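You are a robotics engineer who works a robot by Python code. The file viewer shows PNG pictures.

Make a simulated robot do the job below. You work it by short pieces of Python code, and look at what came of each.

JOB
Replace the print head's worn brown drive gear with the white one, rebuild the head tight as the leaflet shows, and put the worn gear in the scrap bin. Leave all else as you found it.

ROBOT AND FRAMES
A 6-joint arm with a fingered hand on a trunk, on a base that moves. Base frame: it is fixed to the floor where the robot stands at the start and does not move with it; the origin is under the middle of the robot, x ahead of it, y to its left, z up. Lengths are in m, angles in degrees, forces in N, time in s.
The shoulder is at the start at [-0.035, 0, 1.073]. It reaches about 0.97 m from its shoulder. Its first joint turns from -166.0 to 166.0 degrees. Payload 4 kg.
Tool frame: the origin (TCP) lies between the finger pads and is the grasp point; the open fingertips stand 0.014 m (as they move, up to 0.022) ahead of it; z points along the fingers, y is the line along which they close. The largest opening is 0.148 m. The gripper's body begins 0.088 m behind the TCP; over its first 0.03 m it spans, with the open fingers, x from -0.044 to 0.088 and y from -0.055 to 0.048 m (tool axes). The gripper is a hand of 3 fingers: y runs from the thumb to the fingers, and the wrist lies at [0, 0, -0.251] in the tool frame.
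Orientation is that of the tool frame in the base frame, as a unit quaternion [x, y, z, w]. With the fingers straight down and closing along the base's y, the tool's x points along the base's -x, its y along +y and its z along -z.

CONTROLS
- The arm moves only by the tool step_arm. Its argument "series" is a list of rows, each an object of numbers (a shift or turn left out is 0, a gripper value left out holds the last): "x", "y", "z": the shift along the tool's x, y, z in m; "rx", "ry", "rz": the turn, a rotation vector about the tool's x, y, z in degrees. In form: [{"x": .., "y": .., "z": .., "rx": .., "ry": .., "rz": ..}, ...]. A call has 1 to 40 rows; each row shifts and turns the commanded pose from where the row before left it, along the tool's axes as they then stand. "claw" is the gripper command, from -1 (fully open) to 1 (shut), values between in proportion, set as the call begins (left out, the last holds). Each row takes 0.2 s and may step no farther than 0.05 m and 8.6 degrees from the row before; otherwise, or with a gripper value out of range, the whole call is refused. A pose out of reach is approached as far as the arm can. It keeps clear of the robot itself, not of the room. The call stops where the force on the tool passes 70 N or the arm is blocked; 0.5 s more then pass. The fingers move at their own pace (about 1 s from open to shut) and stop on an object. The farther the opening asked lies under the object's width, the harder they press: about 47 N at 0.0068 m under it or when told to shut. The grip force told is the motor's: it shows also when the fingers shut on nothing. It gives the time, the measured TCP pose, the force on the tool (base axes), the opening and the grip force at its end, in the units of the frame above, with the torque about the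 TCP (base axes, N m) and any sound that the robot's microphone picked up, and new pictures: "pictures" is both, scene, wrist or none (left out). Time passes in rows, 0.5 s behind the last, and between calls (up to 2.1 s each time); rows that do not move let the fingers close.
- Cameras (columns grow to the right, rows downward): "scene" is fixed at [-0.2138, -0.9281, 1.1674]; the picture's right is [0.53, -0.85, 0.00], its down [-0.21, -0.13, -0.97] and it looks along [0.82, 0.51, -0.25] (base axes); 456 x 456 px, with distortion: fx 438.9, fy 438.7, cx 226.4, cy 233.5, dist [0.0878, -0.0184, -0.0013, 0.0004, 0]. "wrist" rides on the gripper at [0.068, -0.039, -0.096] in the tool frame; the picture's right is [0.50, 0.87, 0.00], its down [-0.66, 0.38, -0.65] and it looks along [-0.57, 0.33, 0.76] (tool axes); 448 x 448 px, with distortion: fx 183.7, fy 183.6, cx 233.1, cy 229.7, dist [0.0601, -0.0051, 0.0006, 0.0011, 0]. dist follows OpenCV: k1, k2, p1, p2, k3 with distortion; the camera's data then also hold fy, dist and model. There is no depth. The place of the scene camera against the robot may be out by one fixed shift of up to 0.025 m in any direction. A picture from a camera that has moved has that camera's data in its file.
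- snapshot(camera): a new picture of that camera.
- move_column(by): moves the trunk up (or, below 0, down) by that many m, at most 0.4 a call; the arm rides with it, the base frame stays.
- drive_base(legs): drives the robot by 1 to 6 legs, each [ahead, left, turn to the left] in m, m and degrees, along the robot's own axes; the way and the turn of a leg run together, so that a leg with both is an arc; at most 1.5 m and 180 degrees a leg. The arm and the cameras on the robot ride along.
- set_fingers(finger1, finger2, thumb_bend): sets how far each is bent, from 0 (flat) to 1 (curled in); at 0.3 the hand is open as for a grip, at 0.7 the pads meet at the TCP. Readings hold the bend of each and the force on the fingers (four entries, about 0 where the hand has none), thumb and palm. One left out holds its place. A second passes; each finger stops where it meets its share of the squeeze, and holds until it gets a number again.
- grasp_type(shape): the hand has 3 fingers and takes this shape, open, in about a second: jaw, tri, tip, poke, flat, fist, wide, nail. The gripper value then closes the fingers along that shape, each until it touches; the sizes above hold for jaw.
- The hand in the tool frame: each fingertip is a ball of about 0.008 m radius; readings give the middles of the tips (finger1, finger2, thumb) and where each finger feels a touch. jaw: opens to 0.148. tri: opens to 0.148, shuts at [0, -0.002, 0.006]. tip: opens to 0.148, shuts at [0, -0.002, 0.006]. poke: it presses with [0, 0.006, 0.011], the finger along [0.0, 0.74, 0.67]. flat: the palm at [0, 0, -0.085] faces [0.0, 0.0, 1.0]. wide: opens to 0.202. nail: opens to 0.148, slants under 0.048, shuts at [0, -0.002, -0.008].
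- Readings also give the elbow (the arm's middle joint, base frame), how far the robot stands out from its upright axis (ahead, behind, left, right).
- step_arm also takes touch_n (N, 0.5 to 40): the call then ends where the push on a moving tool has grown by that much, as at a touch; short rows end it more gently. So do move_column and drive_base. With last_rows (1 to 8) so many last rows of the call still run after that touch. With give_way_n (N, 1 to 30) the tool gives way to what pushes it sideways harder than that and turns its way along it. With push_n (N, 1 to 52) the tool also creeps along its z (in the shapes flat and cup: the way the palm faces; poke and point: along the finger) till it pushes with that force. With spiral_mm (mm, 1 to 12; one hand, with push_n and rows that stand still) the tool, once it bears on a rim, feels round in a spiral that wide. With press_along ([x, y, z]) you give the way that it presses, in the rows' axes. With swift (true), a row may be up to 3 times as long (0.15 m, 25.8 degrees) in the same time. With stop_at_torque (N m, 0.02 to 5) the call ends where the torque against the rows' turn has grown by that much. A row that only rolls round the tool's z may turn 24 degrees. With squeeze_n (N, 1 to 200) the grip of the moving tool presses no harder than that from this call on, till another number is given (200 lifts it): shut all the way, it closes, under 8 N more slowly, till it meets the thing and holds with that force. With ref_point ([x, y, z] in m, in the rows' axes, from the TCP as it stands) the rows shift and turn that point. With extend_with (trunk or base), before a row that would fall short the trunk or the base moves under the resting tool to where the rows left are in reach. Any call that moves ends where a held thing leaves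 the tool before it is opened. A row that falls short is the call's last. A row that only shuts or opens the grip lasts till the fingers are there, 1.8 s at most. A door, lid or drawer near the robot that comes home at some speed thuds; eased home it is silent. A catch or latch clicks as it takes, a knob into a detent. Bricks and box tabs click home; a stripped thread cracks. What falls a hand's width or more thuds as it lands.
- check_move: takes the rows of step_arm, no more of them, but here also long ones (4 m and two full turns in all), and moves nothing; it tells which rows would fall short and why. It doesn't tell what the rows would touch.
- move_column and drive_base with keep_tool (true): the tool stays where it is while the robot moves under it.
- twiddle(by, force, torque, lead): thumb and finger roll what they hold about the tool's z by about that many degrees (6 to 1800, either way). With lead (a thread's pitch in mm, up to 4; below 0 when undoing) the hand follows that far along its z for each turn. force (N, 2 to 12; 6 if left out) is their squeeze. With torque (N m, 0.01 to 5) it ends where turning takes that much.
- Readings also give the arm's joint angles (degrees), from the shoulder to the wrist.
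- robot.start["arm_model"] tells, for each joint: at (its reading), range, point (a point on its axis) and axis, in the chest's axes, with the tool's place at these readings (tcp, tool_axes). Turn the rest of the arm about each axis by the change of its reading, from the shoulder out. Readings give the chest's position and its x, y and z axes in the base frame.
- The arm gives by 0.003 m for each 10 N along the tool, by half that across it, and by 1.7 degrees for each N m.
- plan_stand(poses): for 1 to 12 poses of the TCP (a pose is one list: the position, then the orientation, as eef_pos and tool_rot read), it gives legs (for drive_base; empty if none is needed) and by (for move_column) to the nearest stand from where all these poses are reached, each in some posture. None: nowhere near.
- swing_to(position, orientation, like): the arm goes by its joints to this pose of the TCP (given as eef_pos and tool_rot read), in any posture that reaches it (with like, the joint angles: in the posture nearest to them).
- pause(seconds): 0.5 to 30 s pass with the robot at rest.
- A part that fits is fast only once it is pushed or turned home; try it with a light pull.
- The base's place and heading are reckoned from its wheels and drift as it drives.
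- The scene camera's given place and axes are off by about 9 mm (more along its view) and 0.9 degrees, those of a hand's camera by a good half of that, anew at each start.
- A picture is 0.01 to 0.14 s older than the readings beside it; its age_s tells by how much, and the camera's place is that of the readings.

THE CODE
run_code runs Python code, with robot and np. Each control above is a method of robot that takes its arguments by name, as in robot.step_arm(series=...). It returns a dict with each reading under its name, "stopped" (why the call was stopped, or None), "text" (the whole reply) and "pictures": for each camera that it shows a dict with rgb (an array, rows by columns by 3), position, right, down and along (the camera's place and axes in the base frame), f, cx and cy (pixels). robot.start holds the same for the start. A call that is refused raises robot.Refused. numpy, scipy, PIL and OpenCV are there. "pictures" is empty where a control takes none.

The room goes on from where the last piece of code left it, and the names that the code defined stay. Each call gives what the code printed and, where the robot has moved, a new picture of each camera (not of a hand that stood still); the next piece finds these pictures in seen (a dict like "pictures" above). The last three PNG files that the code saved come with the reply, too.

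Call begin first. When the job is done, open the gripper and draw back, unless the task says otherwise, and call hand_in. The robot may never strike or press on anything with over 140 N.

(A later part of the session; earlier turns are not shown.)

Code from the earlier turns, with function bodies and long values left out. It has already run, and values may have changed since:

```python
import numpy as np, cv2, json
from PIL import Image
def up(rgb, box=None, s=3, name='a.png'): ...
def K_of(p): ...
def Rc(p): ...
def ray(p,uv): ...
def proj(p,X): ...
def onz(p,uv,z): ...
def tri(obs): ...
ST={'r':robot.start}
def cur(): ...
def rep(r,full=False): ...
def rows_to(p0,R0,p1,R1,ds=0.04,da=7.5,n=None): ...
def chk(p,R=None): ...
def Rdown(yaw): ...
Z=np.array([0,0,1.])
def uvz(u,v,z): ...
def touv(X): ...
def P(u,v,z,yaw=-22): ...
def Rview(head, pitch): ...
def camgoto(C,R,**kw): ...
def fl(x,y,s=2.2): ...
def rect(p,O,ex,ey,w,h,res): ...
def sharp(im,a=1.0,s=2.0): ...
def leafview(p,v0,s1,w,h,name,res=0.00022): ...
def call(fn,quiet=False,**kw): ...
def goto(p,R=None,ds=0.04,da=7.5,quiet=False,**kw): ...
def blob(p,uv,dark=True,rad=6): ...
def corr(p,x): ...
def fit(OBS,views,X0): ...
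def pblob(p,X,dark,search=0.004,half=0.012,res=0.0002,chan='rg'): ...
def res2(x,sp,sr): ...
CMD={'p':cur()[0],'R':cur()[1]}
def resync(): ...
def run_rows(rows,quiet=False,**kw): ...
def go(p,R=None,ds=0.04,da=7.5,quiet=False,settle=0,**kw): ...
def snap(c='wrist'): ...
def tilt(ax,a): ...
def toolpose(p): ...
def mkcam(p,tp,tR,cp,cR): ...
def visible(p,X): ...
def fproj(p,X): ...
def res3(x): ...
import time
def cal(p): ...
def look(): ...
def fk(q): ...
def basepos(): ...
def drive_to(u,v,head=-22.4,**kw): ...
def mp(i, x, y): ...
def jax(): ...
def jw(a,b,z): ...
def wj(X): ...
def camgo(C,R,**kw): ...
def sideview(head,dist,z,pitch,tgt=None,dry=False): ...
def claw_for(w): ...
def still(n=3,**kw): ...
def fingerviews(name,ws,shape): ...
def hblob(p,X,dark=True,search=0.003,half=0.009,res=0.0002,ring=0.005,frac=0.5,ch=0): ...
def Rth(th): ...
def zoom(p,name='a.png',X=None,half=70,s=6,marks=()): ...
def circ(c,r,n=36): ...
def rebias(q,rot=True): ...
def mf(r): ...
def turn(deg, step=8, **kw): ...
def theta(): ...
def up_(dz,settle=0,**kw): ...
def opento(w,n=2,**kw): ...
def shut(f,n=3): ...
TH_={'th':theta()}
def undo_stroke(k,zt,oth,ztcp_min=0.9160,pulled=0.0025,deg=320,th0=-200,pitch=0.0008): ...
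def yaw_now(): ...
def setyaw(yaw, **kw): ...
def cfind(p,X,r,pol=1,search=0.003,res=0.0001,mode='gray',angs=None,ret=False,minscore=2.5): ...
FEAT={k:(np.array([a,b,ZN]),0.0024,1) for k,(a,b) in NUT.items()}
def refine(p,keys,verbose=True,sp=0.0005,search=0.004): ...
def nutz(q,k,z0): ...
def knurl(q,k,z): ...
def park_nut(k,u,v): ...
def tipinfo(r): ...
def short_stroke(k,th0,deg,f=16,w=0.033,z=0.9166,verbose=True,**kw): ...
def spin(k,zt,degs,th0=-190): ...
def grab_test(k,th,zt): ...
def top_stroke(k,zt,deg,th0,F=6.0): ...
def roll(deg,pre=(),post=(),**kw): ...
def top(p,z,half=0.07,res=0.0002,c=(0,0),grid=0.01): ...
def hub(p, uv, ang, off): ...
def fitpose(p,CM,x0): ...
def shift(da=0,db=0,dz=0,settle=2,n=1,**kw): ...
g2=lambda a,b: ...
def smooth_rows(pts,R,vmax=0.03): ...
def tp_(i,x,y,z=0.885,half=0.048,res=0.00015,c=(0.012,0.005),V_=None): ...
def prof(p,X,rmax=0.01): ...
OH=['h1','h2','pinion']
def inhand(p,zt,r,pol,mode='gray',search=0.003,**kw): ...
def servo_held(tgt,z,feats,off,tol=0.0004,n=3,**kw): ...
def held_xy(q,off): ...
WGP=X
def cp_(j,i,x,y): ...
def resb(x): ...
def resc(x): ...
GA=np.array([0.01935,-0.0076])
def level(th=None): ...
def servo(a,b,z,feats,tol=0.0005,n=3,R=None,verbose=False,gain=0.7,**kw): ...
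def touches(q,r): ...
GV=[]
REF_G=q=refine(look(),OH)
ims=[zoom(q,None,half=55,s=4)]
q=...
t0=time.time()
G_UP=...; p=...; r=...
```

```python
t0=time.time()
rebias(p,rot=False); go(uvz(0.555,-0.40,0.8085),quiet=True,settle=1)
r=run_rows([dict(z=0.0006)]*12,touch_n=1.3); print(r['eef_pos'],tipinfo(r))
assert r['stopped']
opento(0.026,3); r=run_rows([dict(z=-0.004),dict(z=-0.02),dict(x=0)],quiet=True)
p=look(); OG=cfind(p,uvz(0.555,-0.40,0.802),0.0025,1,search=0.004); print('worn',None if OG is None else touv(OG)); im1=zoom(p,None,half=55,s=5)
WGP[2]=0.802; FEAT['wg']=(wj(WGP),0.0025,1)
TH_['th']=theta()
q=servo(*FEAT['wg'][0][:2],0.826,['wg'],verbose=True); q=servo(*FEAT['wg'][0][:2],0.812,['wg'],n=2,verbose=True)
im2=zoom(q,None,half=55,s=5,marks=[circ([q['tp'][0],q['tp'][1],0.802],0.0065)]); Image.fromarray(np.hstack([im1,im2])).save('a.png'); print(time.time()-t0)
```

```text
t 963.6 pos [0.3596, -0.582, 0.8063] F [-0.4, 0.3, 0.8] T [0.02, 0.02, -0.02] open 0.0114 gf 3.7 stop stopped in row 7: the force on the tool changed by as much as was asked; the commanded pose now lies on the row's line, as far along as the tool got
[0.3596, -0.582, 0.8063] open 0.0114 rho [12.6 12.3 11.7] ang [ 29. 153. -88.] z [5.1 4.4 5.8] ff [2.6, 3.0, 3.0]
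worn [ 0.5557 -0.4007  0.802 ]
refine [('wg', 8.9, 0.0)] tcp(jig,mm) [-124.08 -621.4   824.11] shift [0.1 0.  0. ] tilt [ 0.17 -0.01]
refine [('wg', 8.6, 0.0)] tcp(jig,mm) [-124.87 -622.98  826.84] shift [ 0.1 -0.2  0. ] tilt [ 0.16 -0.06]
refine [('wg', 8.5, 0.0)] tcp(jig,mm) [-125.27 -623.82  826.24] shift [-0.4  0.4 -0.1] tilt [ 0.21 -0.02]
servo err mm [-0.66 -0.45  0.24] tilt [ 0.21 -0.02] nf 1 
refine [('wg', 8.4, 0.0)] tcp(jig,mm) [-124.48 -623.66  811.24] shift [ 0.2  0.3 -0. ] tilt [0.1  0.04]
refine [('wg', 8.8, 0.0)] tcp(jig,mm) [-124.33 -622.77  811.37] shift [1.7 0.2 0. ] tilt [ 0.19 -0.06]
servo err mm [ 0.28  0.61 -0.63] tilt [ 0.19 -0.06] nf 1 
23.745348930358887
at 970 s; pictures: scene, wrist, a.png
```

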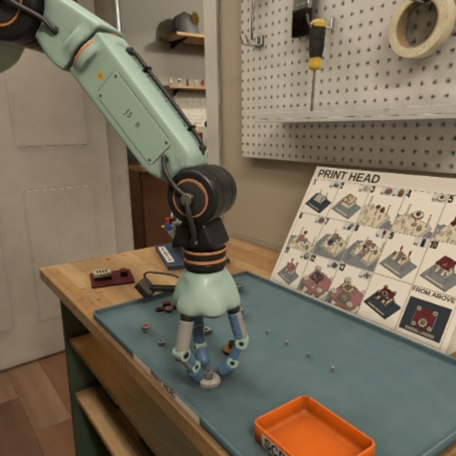

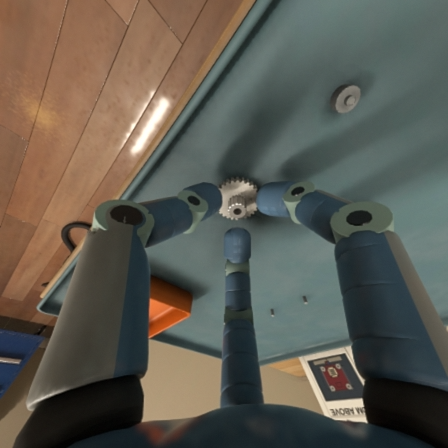

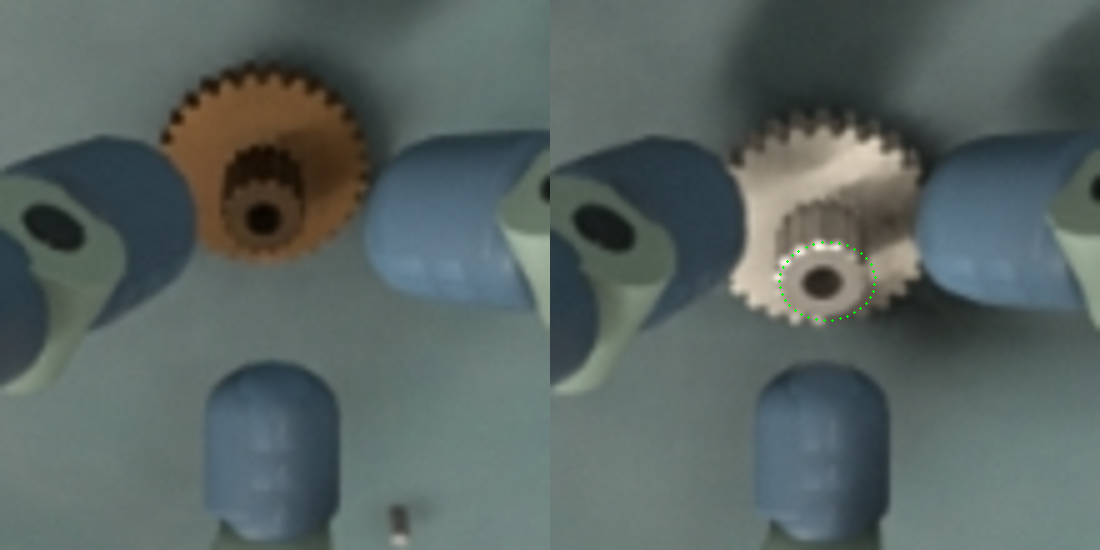

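```python
t0=time.time()
q=servo(*FEAT['wg'][0][:2],0.8056,['wg'],n=2,touch_n=2,ds=0.003,verbose=True)
r=shut(3.5,4); q=look(); WG_REF=q; print(tipinfo(r),mf(r),r.get('touch'),wj(q['tp'])); zt_=q['tp'][2]-0.802; print(zt_,inhand(q,zt_,0.0025,1)); ims=[zoom(q,None,half=40,s=8)]
r=shift(dz=0.012,n=4); r=shift(dz=0.02,n=2); q=look(); WG_UP=q; print(tipinfo(r),inhand(q,zt_,0.0025,1)); ims.append(zoom(q,None,half=40,s=8))
Image.fromarray(np.hstack(ims)).save('a.png'); print(time.time()-t0)
```

```text
refine [('wg', 8.1, 0.0)] tcp(jig,mm) [-125.84 -623.7   807.14] shift [-0.4  0.1 -0. ] tilt [0.14 0.01]
refine [('wg', 8.7, 0.0)] tcp(jig,mm) [-124.47 -622.99  806.27] shift [ 0.4  1.6 -0.1] tilt [ 0.15 -0.02]
servo err mm [0.13 0.39 0.67] tilt [ 0.15 -0.02] nf 1 
open 0.0102 rho [12.6 12.2 13.1] ang [ 25. 149. -91.] z [5.5 5.9 5.8] ff [3.1, 2.8, 3.1] [-0.12 -0.28  0.32] [[0.006, 0.0035, 0.0049], [-0.005, 0.0025, 0.0059], [0.0003, -0.006, 0.0063]] [-0.1239 -0.6245  0.8062]
0.004158187240214883 (array([0.    , 0.0001, 0.0042]), 8.0)
open 0.0097 rho [11.9 12.2 13.1] ang [ 27. 149. -91.] z [5.9 5.9 5.8] ff [2.7, 2.7, 2.9] (array([0.0001, 0.0002, 0.0042]), 7.7)
15.96305251121521
at 976 s; pictures: scene, wrist, a.png
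```

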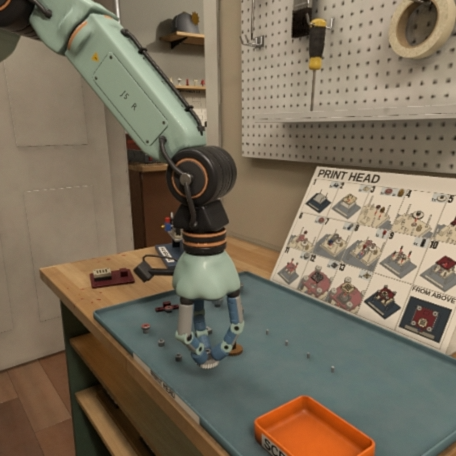

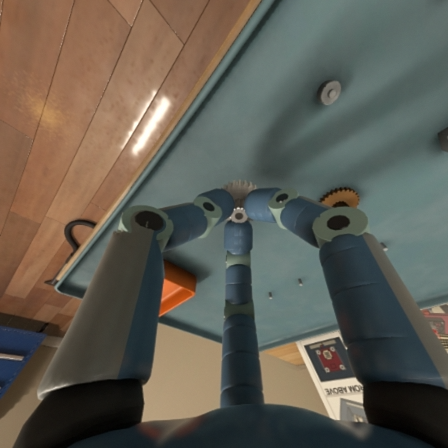

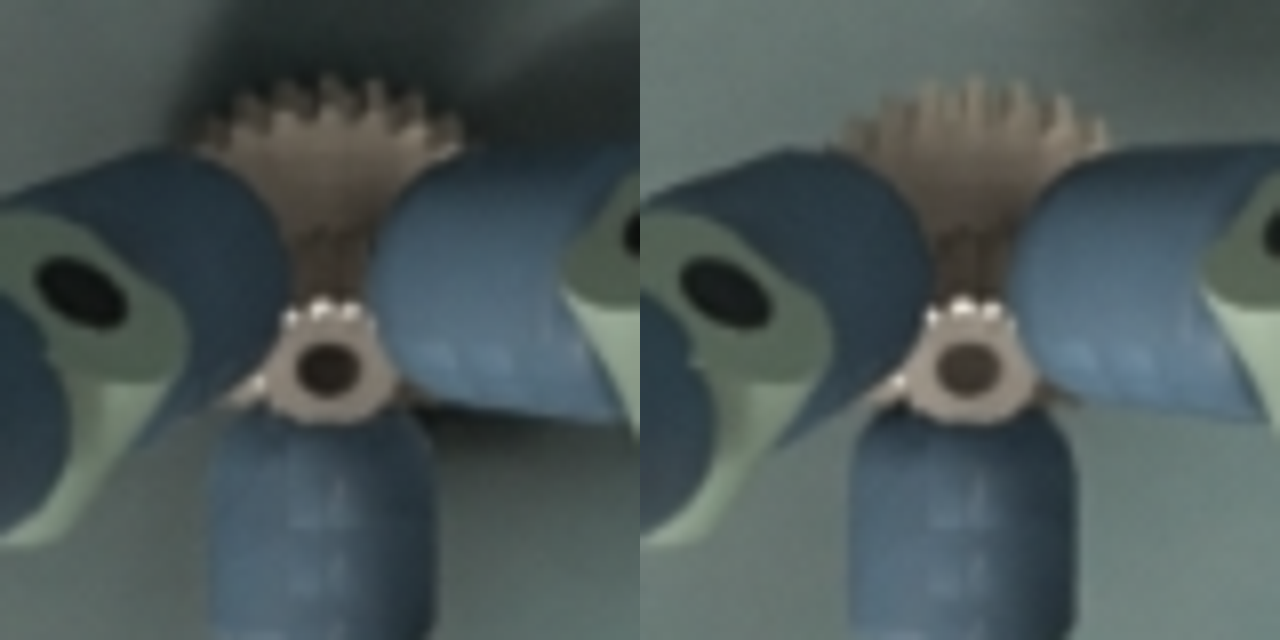

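```python
t0=time.time()
p0=CMD['p'].copy(); w1=p0.copy(); w1[2]=0.90
r=run_rows(smooth_rows([p0,w1,uvz(0.62,-0.15,0.96),jw(GA[0],GA[1],0.96),jw(GA[0],GA[1],0.935)],CMD['R'],0.035)+[dict(x=0)],quiet=True); print(tipinfo(r))
level(); TH_['th']=theta(); TH_['th']=-28
q=servo(*GA,0.926,OH,n=2,verbose=True); im1=zoom(q,None,half=50,s=6,marks=[np.array([jw(*GA,z) for z in np.arange(0.863,0.887,0.002)]),circ(jw(*GA,0.863),0.008)])
print(inhand(q,zt_,0.0025,1))
q=servo(*GA,0.912,OH,n=3,tol=0.00035,verbose=True); im2=zoom(q,None,half=50,s=6,marks=[circ(q['tp']-0.018*Z,0.0175,60)]); print(inhand(q,zt_,0.0025,1))
Image.fromarray(np.hstack([im1,im2])).save('a.png'); print(time.time()-t0)
```

```text
open 0.0097 rho [11.9 12.2 11.6] ang [ 27. 149. -88.] z [5.9 5.9 6.1] ff [3.4, 2.6, 3.3]
refine [('h1', 12.1, 0.2), ('h2', 11.9, 0.0), ('pinion', 7.2, 0.7)] tcp(jig,mm) [ 20.51  -8.48 925.97] shift [-0.2 -0.3 -0.3] tilt [ 0.16 -0.04]
refine [('h1', 11.3, 0.2), ('h2', 11.2, 0.1), ('pinion', 6.6, 0.4)] tcp(jig,mm) [ 19.55  -8.21 926.85] shift [-0.2  0.2 -0.3] tilt [ 0.1  -0.04]
servo err mm [ 0.2  -0.61  0.85] tilt [ 0.1  -0.04] nf 3 
(array([-0.0001,  0.0008,  0.0042]), 6.1)
refine [('h1', 11.6, 0.2), ('h2', 12.0, 0.2)] tcp(jig,mm) [ 19.81  -7.24 911.68] shift [ 0.6  0.5 -0.1] tilt [ 0.17 -0.08]
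refine [('h1', 11.5, 0.1), ('h2', 11.9, 0.1)] tcp(jig,mm) [ 19.86  -7.66 911.62] shift [ 0.5  0.5 -0. ] tilt [ 0.17 -0.07]
refine [('h1', 11.0, 0.1), ('h2', 11.3, 0.1)] tcp(jig,mm) [ 19.86  -7.66 911.62] shift [ 0.5  0.5 -0. ] tilt [ 0.17 -0.07]
servo err mm [ 0.51 -0.06 -0.38] tilt [ 0.17 -0.07] nf 2 
(array([0.0001, 0.0006, 0.0042]), 6.0)
26.216427326202393
at 986 s; pictures: scene, wrist, a.png
```

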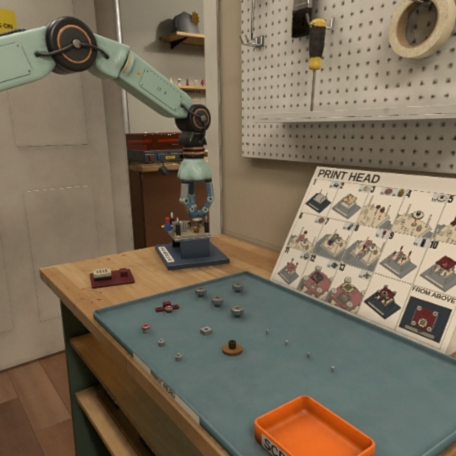

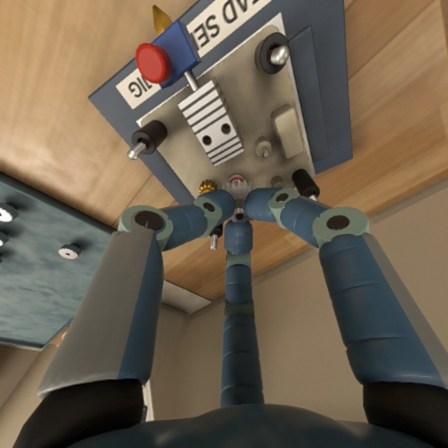

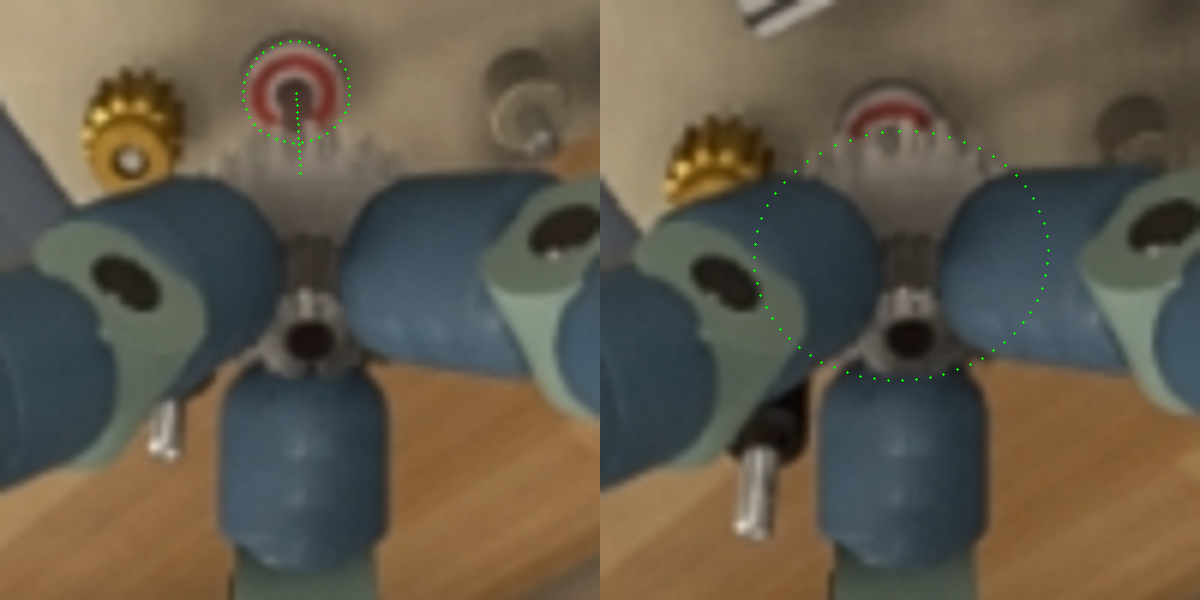

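```python
t0=time.time()
TG=np.array([0.0188,-0.0086])
q=servo(*TG,0.9105,OH,n=3,tol=0.0004,verbose=True)
r=run_rows([dict(z=0.0007)]*10+[dict(x=0)],touch_n=1.2); q=refine(look(),OH); print(mf(r),tipinfo(r),inhand(q,zt_,0.0025,1))
zoom(q,'a.png',half=50,s=8); print(time.time()-t0)
```

```text
refine [('h1', 11.2, 0.1), ('h2', 11.4, 0.1)] tcp(jig,mm) [ 18.34  -9.56 910.2 ] shift [ 0.4 -0.1  0. ] tilt [0.18 0.  ]
refine [('h1', 11.5, 0.1), ('h2', 11.7, 0.1)] tcp(jig,mm) [ 18.57  -8.2  911.35] shift [ 1.2 -1.2 -0. ] tilt [ 0.16 -0.02]
refine [('h1', 11.5, 0.1), ('h2', 11.8, 0.1)] tcp(jig,mm) [ 17.69  -9.37 909.89] shift [-0.2  0.4 -0.1] tilt [ 0.17 -0.01]
servo err mm [-1.11 -0.77 -0.61] tilt [ 0.17 -0.01] nf 2 
t 989.9 pos [0.7732, -0.2158, 0.9079] F [-0.7, -0.4, 0.7] T [0.02, 0.01, 0.04] open 0.0095 gf 3.3 stop stopped in row 6: the force on the tool changed by as much as was asked; the commanded pose now lies on the row's line, as far along as the tool got
refine [('h1', 11.5, 0.1), ('h2', 11.6, 0.1)] tcp(jig,mm) [ 18.22  -8.3  907.39] shift [-0.3 -1.   0.1] tilt [ 0.16 -0.01]
[-0.28 -0.76  0.7 ] open 0.0095 rho [11.8 10.7 11.6] ang [ 30. 151. -88.] z [5.5 6.  6.1] ff [3.9, 3.2, 3.7] (array([-0.    ,  0.0004,  0.0042]), 6.7)
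14.723695278167725
at 990 s; pictures: scene, wrist, a.png
```

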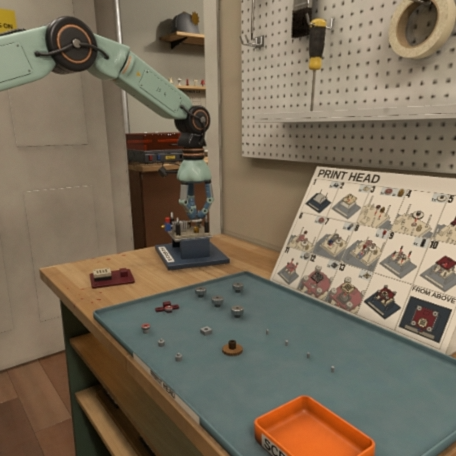

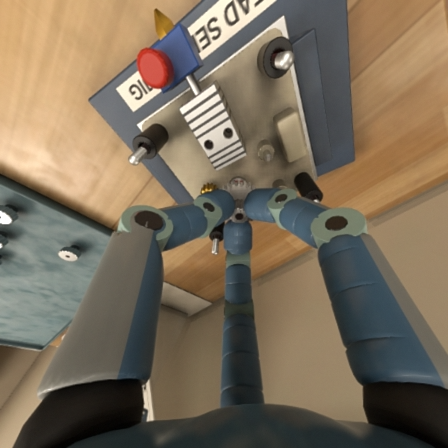

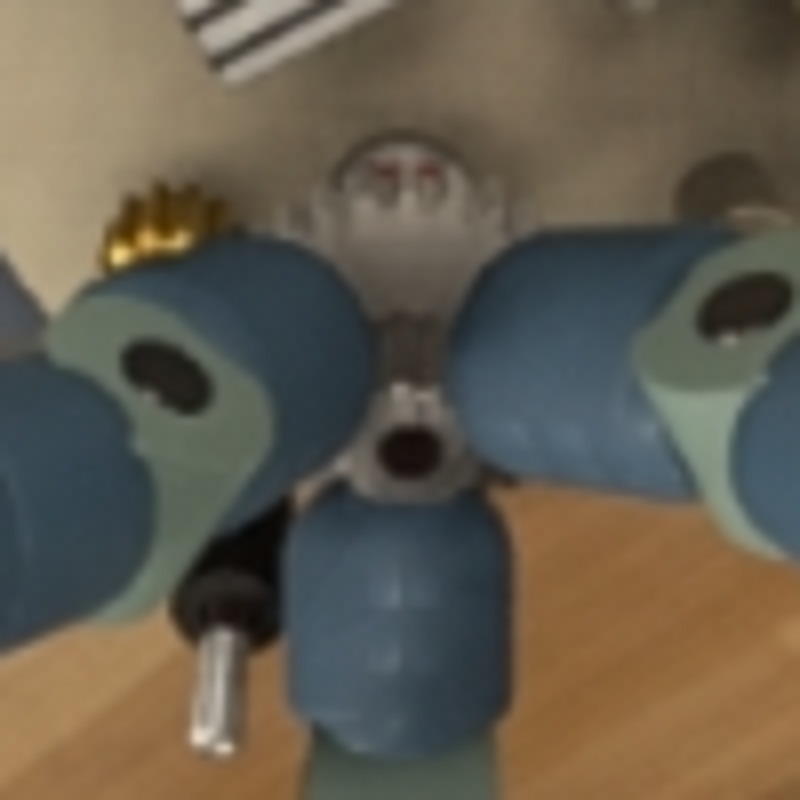

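```python
t0=time.time()
def lat(da,db):
    A,B=jax(); d=CMD['R'].inv().apply(da*A+db*B); return dict(x=float(d[0]),y=float(d[1]))
def feel(path,F=1.5,**kw):
    rows=[];pp=np.zeros(2)
    for w in path: w=np.array(w); rows.append(lat(*(w-pp))); pp=w
    return run_rows(rows,push_n=F,quiet=True,**kw)
r=feel([(0.0004,0),(0.0008,0),(0.0008,0),(0.0008,0),(0.0008,0)]); q=refine(look(),OH); print(mf(r),tipinfo(r),inhand(q,zt_,0.0025,1))
zoom(q,'a.png',half=50,s=8); print(time.time()-t0)
```

```text
refine [('h1', 11.4, 0.1), ('h2', 11.5, 0.1)] tcp(jig,mm) [ 18.91  -8.46 907.58] shift [ 0.  -0.2  0. ] tilt [0.14 0.01]
[-0.13  0.27  0.92] open 0.0095 rho [11.8 10.7 11.6] ang [ 30. 151. -88.] z [5.5 6.  6.1] ff [3.8, 3.4, 3.5] (array([-0.0001,  0.0003,  0.0042]), 6.5)
7.958429336547852
at 991 s; pictures: scene, wrist, a.png
```

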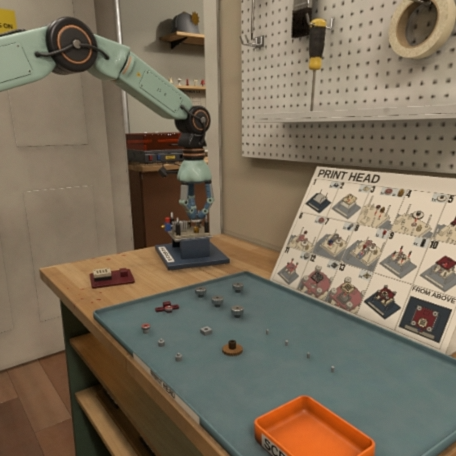

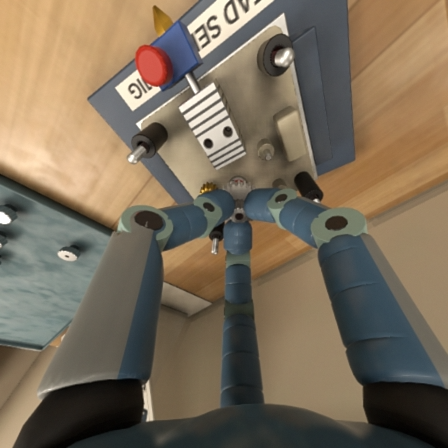

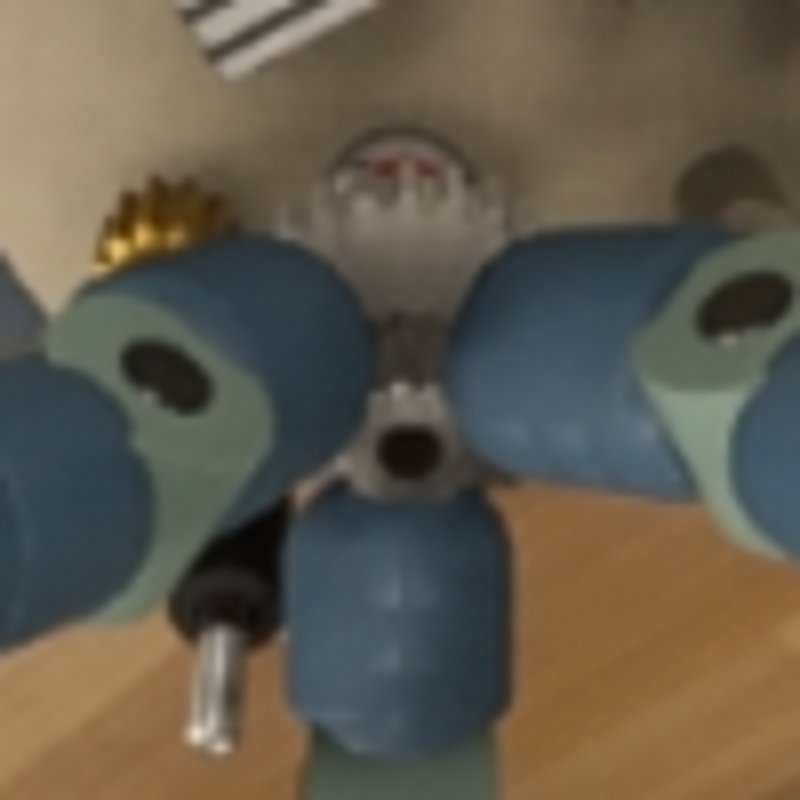

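```python
qc=q
r=shift(dz=0.003); qu=refine(look(),OH)
def toolrect(p,zt,half=0.022,res=0.0001):
    # image axes: right = camera right, up = toward the camera
    ex=p['tR'].apply([0.5,0.866,0]); ey=p['tR'].apply([-0.866,0.5,0]); O=p['tp']+p['tR'].apply([0,0,zt])-half*ex-half*ey; n=int(round(2*half/res))
    return rect(p,O,ex,ey,2*half+res,2*half+res,res)[:n,:n].copy()
ims=[]
for p in (WG_REF,WG_UP,qc,qu):
    im=toolrect(p,0.018)[:200,70:370].astype(np.float32); lo,hi=np.percentile(im[:110],[2,99]); im=np.clip((im-lo)/(hi-lo)*255,0,255).astype(np.uint8)
    im=cv2.resize(im,None,fx=2,fy=2,interpolation=cv2.INTER_CUBIC)
    for t in np.radians(np.arange(0,360,2)): cv2.circle(im,(int(300+350*np.cos(t)),int(440+350*np.sin(t))),1,(0,255,0),-1)
    cv2.line(im,(300,0),(300,20),(255,0,0)); ims.append(im); print(inhand(p,zt_,0.0025,1))
Image.fromarray(np.vstack([np.hstack(ims[:2]),np.hstack(ims[2:])])).save('a.png')
```

```text
refine [('h1', 11.5, 0.1), ('h2', 11.9, 0.1)] tcp(jig,mm) [ 18.89  -8.35 910.52] shift [ 0.1  0.4 -0. ] tilt [ 0.15 -0.03]
(array([0.    , 0.0001, 0.0042]), 8.0)
(array([0.0001, 0.0002, 0.0042]), 7.7)
(array([-0.0001,  0.0003,  0.0042]), 6.5)
(array([0.0001, 0.0003, 0.0042]), 6.0)
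at 992 s; pictures: scene, wrist, a.png
```

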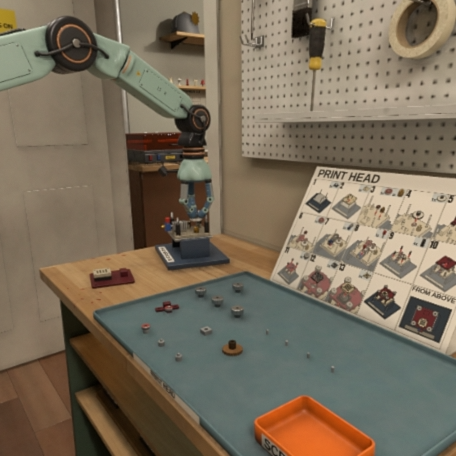

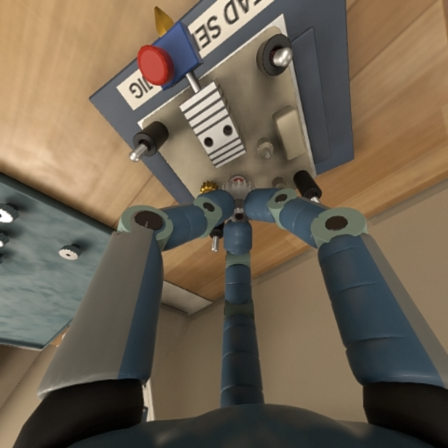

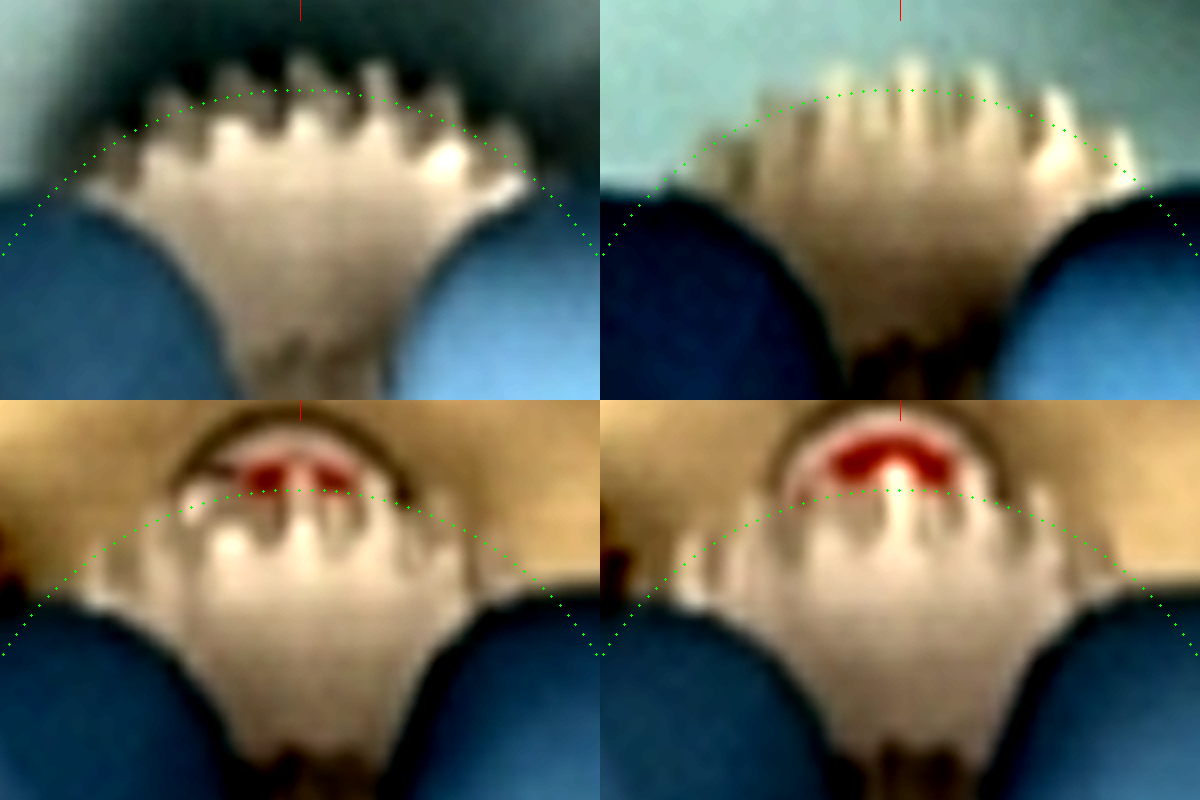

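```python
for z in (0.8627,0.8635):
    Y,sc=cfind(G_UP,jw(*GA,z),0.0063,-1,mode='red',ret=True,angs=np.arange(40,265,7.5)); print(z,(wj(Y)*1000).round(2),sc)
for p in (qc,qu):
    Y,sc=cfind(p,jw(*GA,0.8632),0.0063,-1,mode='red',ret=True,angs=np.arange(105,200,5),minscore=1); print(None if Y is None else (wj(Y)*1000).round(2),sc)
print('worn',wj(REF_G['tp']),wj(G_UP['tp']),inhand(G_UP,0.0026,0.0025,1))
ims=[top(p,z,half=0.012,res=0.00006,c=GA,grid=0.002) for p,z in ((REF_G,0.881),(REF_G,0.886),(G_UP,0.8632))]
Image.fromarray((255*(np.hstack(ims)/255.)**0.7).astype(np.uint8)).save('a.png')
```

```text
0.8627 [ 19.05  -8.   862.7 ] 4.653687953948975
0.8635 [ 18.75  -7.9  863.5 ] 4.679677963256836
[ 19.15  -7.4  863.2 ] 2.7428956031799316
[ 19.05  -7.6  863.2 ] 3.916125774383545
worn [ 0.0191 -0.0082  0.8835] [ 0.0193 -0.0083  0.9222] (array([-0.0003, -0.0003,  0.0026]), 5.6)
at 992 s; pictures: a.png
```

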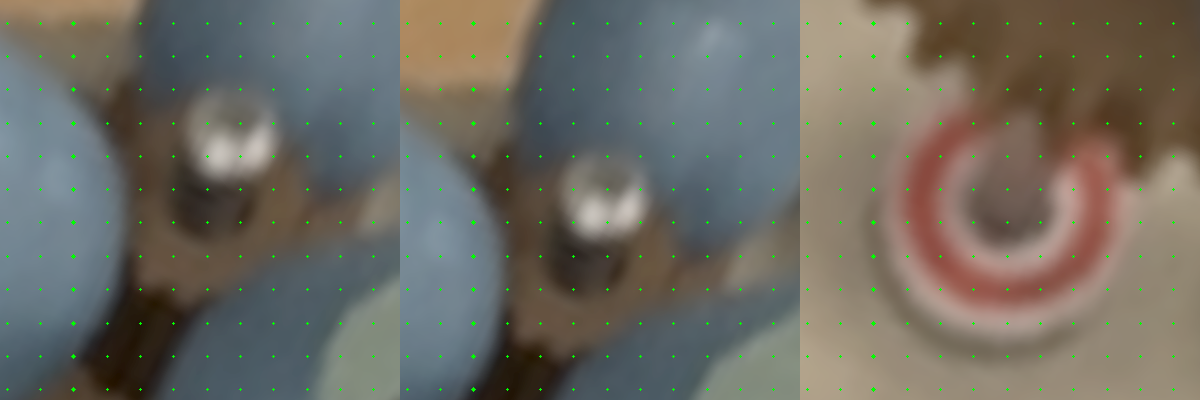

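```python
t0=time.time()
def nudge(tgt,feats,off=None,n=4,tol=0.0003,verbose=True,z=None):
    """small lateral corrections with half gain, no z changes"""
    for i in range(n):
        q=refine(look(),feats,verbose=False); e=np.array(tgt[:2])-(wj(q['tp'])[:2] if off is None else held_xy(q,off))
        if verbose: print('  err',(e*1000).round(2),'z',round(q['tp'][2]*1000,1),'nf',q['nf'])
        if np.linalg.norm(e)<tol or i==n-1: break
        g=1.0 if np.linalg.norm(e)>0.002 else 0.65
        shift(g*e[0],g*e[1],0,settle=2)
    return q
q=nudge((0.0186,-0.0075),OH)
r=run_rows([dict(z=0.0006)]*12+[dict(x=0)],touch_n=1.2); q=refine(look(),OH); print(mf(r),tipinfo(r),inhand(q,zt_,0.0025,1))
zoom(q,'a.png',half=50,s=8); print(time.time()-t0)
```

```text
err [-0.29  0.85] z 910.5 nf 2
  err [-0.3   0.81] z 910.5 nf 2
  err [ 0.26 -0.46] z 910.2 nf 2
  err [ 0.16 -0.36] z 910.1 nf 2
t 996.0 pos [0.7735, -0.2156, 0.9077] F [-0.3, -0.5, 0.2] T [0.02, -0.02, -0.02] open 0.0093 gf 3.1 stop stopped in row 7: the force on the tool changed by as much as was asked; the commanded pose now lies on the row's line, as far along as the tool got
refine [('h1', 11.4, 0.1), ('h2', 11.7, 0.1)] tcp(jig,mm) [ 18.25  -7.11 908.17] shift [-0.1 -0.   0. ] tilt [ 0.2  -0.01]
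[ 0.09 -0.58  0.2 ] open 0.0093 rho [11.8 12.2 13.2] ang [ 30. 154. -87.] z [5.5 5.8 6.3] ff [3.5, 3.0, 3.0] (array([ 0.0001, -0.    ,  0.0042]), 6.8)
14.66862440109253
at 996 s; pictures: scene, wrist, a.png
```

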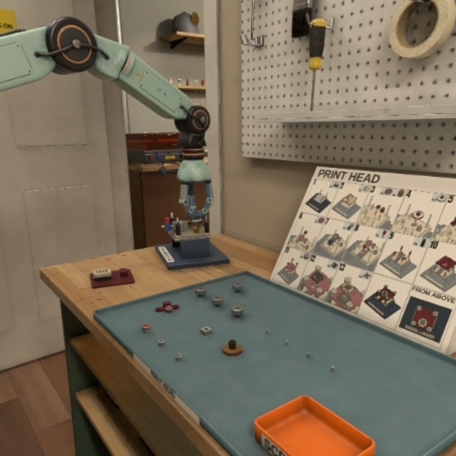

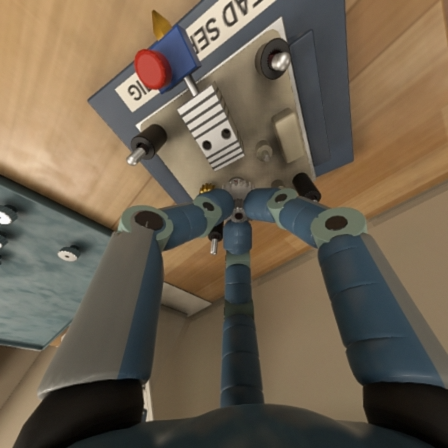

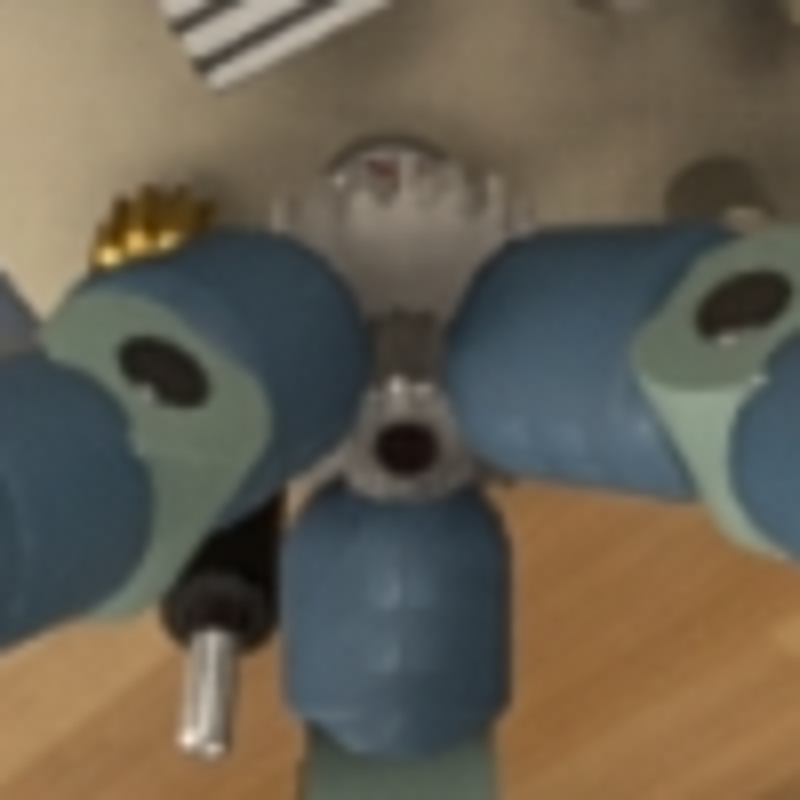

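```python
t0=time.time()
def search(center,feats,z_top,F=1.5,radii=(0.0006,0.0012),off=None,seg=4,sink=0.0012,first=True):
    q=refine(look(),feats,verbose=False); xy=lambda q:(wj(q['tp'])[:2] if off is None else held_xy(q,off))
    pos=xy(q); c=np.array(center[:2]); pts=[c,c] if first else []
    for rad in radii:
        n=int(np.ceil(2*np.pi*rad/0.00045)); pts+=[c+rad*np.array([np.cos(t),np.sin(t)]) for t in np.arange(n)*2*np.pi/n]
    i=0
    while i<len(pts):
        k=2 if (i==0 and first) else seg
        path=[w-pos for w in pts[i:i+k]]; i+=k; r=feel(path+[path[-1]],F=F)
        q=refine(look(),feats,verbose=False); pos=xy(q); print('  at',(pos*1000).round(2),'want',(pts[min(i,len(pts))-1]*1000).round(2),'z',round(q['tp'][2]*1000,1),mf(r),r['opening'])
        if q['tp'][2]<z_top-sink: print('sunk'); return q,True
    return q,False
q,ok=search((0.0190,-0.0077),OH,0.9077)
print(inhand(q,zt_,0.0025,1)); zoom(q,'a.png',half=50,s=8); print(time.time()-t0)
```

```text
at [19.25 -7.5 ] want [19.  -7.7] z 906.9 [-0.24 -0.43  0.85] 0.0093
  at [18.66 -7.28] want [18.7  -7.18] z 905.8 [ 0.28 -0.81  0.  ] 0.0097
sunk
(array([-0.0001,  0.0001,  0.0042]), 7.3)
13.326183319091797
at 998 s; pictures: scene, wrist, a.png
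```

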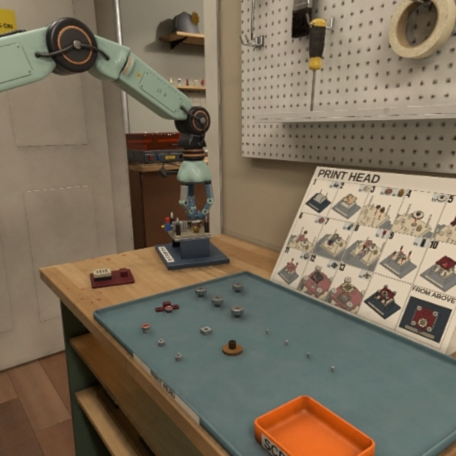

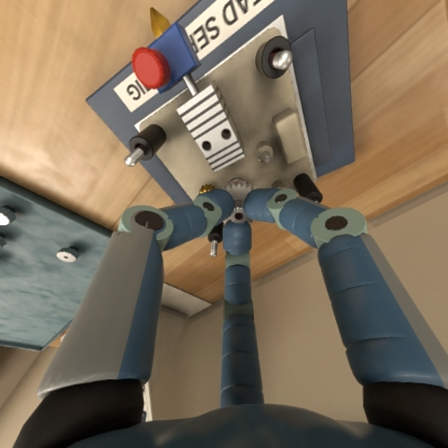

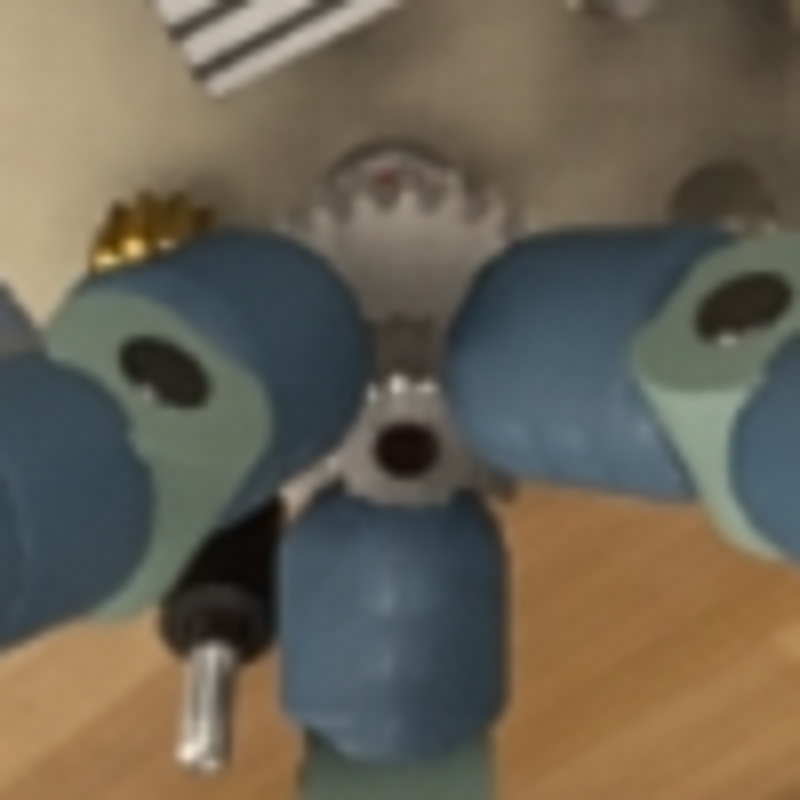

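```python
t0=time.time()
shift(0.0005,-0.0005,0,settle=1)
for n in (8,8,8):
    r=run_rows([dict(z=0.001)]*n+[dict(x=0)],touch_n=2,quiet=True); q=refine(look(),OH); print(mf(r),tipinfo(r),r['stopped'] is not None,inhand(q,zt_,0.0025,1))
    if r['stopped']: break
zoom(q,'a.png',half=50,s=8); print(time.time()-t0)
```

```text
refine [('h1', 11.2, 0.1), ('h2', 11.3, 0.1)] tcp(jig,mm) [ 19.15  -7.62 897.64] shift [ 0.1 -0.3  0. ] tilt [0.16 0.02]
[-0.2  -0.69 -0.5 ] open 0.0096 rho [11.8 12.9 12.2] ang [ 30. 151. -88.] z [5.5 6.1 6. ] ff [3.3, 2.9, 3.2] False (array([-0.0003,  0.0004,  0.0042]), 6.7)
refine [('h1', 11.0, 0.2), ('h2', 11.3, 0.2)] tcp(jig,mm) [ 19.02  -8.27 890.1 ] shift [ 0.1 -0.5 -0. ] tilt [ 0.17 -0.07]
[0.65 0.16 0.2 ] open 0.0094 rho [11.8 12.9 12.6] ang [ 30. 151. -92.] z [5.5 6.1 4.9] ff [3.2, 2.9, 2.4] False (array([0.0006, 0.0033, 0.0042]), 2.9)
refine [('h1', 11.6, 0.1), ('h2', 11.9, 0.1)] tcp(jig,mm) [ 19.23  -7.91 883.91] shift [-0.  -0.9  0. ] tilt [0.15 0.01]
[ 1.75 -1.15  1.3 ] open 0.0099 rho [13.2 12.9 12.1] ang [ 33. 151. -89.] z [5.6 6.1 6.4] ff [3.4, 3.6, 3.1] True (array([-0.0006,  0.0004,  0.0042]), 4.7)
31.94755244255066
at 1005 s; pictures: scene, wrist, a.png
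```

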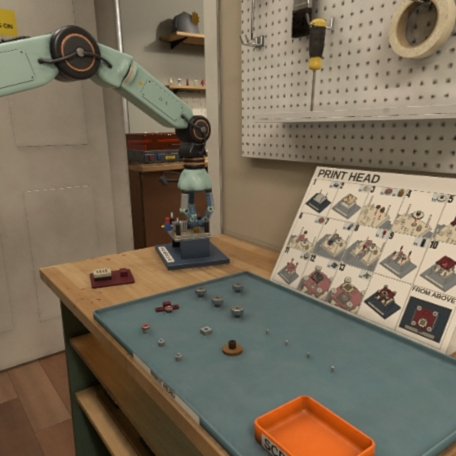

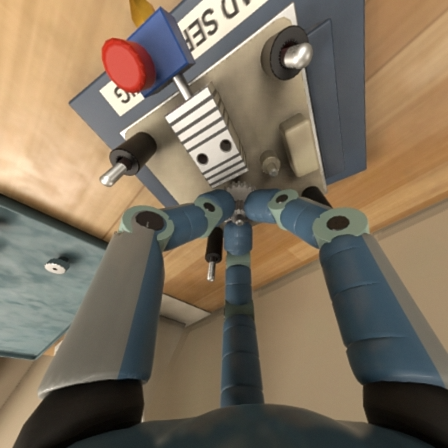

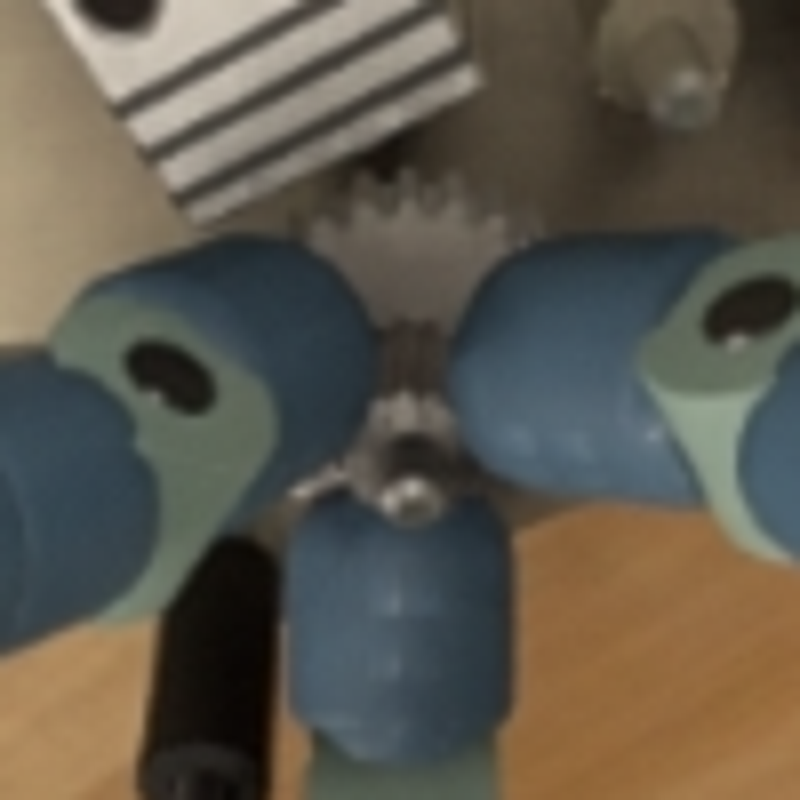

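```python
import inspect
names=['call','rep','mf','tipinfo','touches','resync','rebias','level','run_rows','go','smooth_rows','shift','up_','still','turn','roll','setyaw','Rdown','Rview','Rth','theta','opento','shut','claw_for','look','snap','proj','fproj','tri','onz','rect','top','toolrect','zoom','circ','up','cfind','refine','servo','servo_held','nudge','held_xy','inhand','feel','search','fitpose','nutz','short_stroke','top_stroke','spin','grab_test','park_nut','drive_to','basepos','chk','jw','wj','jax','uvz','touv']
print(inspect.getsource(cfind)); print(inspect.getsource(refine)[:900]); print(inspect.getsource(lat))
r=opento(0.018,3); print(tipinfo(r),mf(r))
r=run_rows([dict(z=-0.002)]*6+[dict(x=0)],touch_n=2,quiet=True); print(tipinfo(r),mf(r),r['stopped'])
q=refine(look(),OH); 
r=run_rows([dict(z=-0.012)]+[dict(x=0)]*2,quiet=True)
r=opento(0.05,4)
q=refine(look(),OH); GV2=q
zoom(q,'a.png',X=jw(0.019,0,0.88),half=60,s=7)
```

```text
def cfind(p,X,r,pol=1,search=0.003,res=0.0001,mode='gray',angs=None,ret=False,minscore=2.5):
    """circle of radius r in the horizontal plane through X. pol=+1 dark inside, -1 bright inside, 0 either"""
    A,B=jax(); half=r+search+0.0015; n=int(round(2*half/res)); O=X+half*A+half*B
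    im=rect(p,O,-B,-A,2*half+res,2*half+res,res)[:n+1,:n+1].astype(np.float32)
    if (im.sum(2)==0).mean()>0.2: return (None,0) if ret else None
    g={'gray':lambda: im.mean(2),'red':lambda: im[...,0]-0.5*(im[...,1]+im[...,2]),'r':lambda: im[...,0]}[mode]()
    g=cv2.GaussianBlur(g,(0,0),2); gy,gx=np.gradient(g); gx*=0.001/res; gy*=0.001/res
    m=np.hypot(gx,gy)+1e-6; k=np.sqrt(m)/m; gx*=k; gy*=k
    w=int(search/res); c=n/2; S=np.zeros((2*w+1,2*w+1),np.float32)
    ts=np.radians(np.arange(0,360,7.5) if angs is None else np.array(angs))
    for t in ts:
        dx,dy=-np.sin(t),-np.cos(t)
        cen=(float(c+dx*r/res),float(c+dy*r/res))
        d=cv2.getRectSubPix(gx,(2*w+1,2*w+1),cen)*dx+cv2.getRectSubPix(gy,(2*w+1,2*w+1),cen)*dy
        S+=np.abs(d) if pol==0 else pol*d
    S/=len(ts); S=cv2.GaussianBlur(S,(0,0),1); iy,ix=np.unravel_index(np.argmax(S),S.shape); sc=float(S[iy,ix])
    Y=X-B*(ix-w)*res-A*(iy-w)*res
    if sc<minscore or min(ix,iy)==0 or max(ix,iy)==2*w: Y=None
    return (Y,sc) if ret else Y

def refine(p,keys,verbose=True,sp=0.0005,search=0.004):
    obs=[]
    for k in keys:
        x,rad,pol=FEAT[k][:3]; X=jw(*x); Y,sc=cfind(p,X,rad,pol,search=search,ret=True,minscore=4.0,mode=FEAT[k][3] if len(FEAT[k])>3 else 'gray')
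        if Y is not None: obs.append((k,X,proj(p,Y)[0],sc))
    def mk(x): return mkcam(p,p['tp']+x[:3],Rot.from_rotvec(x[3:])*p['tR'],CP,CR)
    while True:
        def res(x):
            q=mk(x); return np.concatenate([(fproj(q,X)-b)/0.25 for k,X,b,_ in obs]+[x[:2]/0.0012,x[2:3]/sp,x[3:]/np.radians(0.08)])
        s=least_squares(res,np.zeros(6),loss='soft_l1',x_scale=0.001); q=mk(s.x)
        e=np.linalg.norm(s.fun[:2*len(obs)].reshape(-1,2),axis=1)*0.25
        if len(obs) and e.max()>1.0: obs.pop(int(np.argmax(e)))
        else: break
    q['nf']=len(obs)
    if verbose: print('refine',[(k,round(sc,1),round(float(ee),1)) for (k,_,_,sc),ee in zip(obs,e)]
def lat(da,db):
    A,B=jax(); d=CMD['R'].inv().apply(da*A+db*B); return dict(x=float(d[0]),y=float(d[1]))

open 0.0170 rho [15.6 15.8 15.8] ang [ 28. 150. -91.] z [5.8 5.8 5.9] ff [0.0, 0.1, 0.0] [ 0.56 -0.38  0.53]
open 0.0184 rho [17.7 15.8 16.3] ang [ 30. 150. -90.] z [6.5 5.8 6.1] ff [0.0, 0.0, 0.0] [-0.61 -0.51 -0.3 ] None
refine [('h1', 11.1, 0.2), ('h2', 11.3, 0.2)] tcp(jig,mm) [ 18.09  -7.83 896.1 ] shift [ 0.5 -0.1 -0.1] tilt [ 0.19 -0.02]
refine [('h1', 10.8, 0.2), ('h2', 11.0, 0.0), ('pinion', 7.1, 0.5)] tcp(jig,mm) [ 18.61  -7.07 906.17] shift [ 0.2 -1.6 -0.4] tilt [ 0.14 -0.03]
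at 1010 s; pictures: scene, wrist, a.png
```

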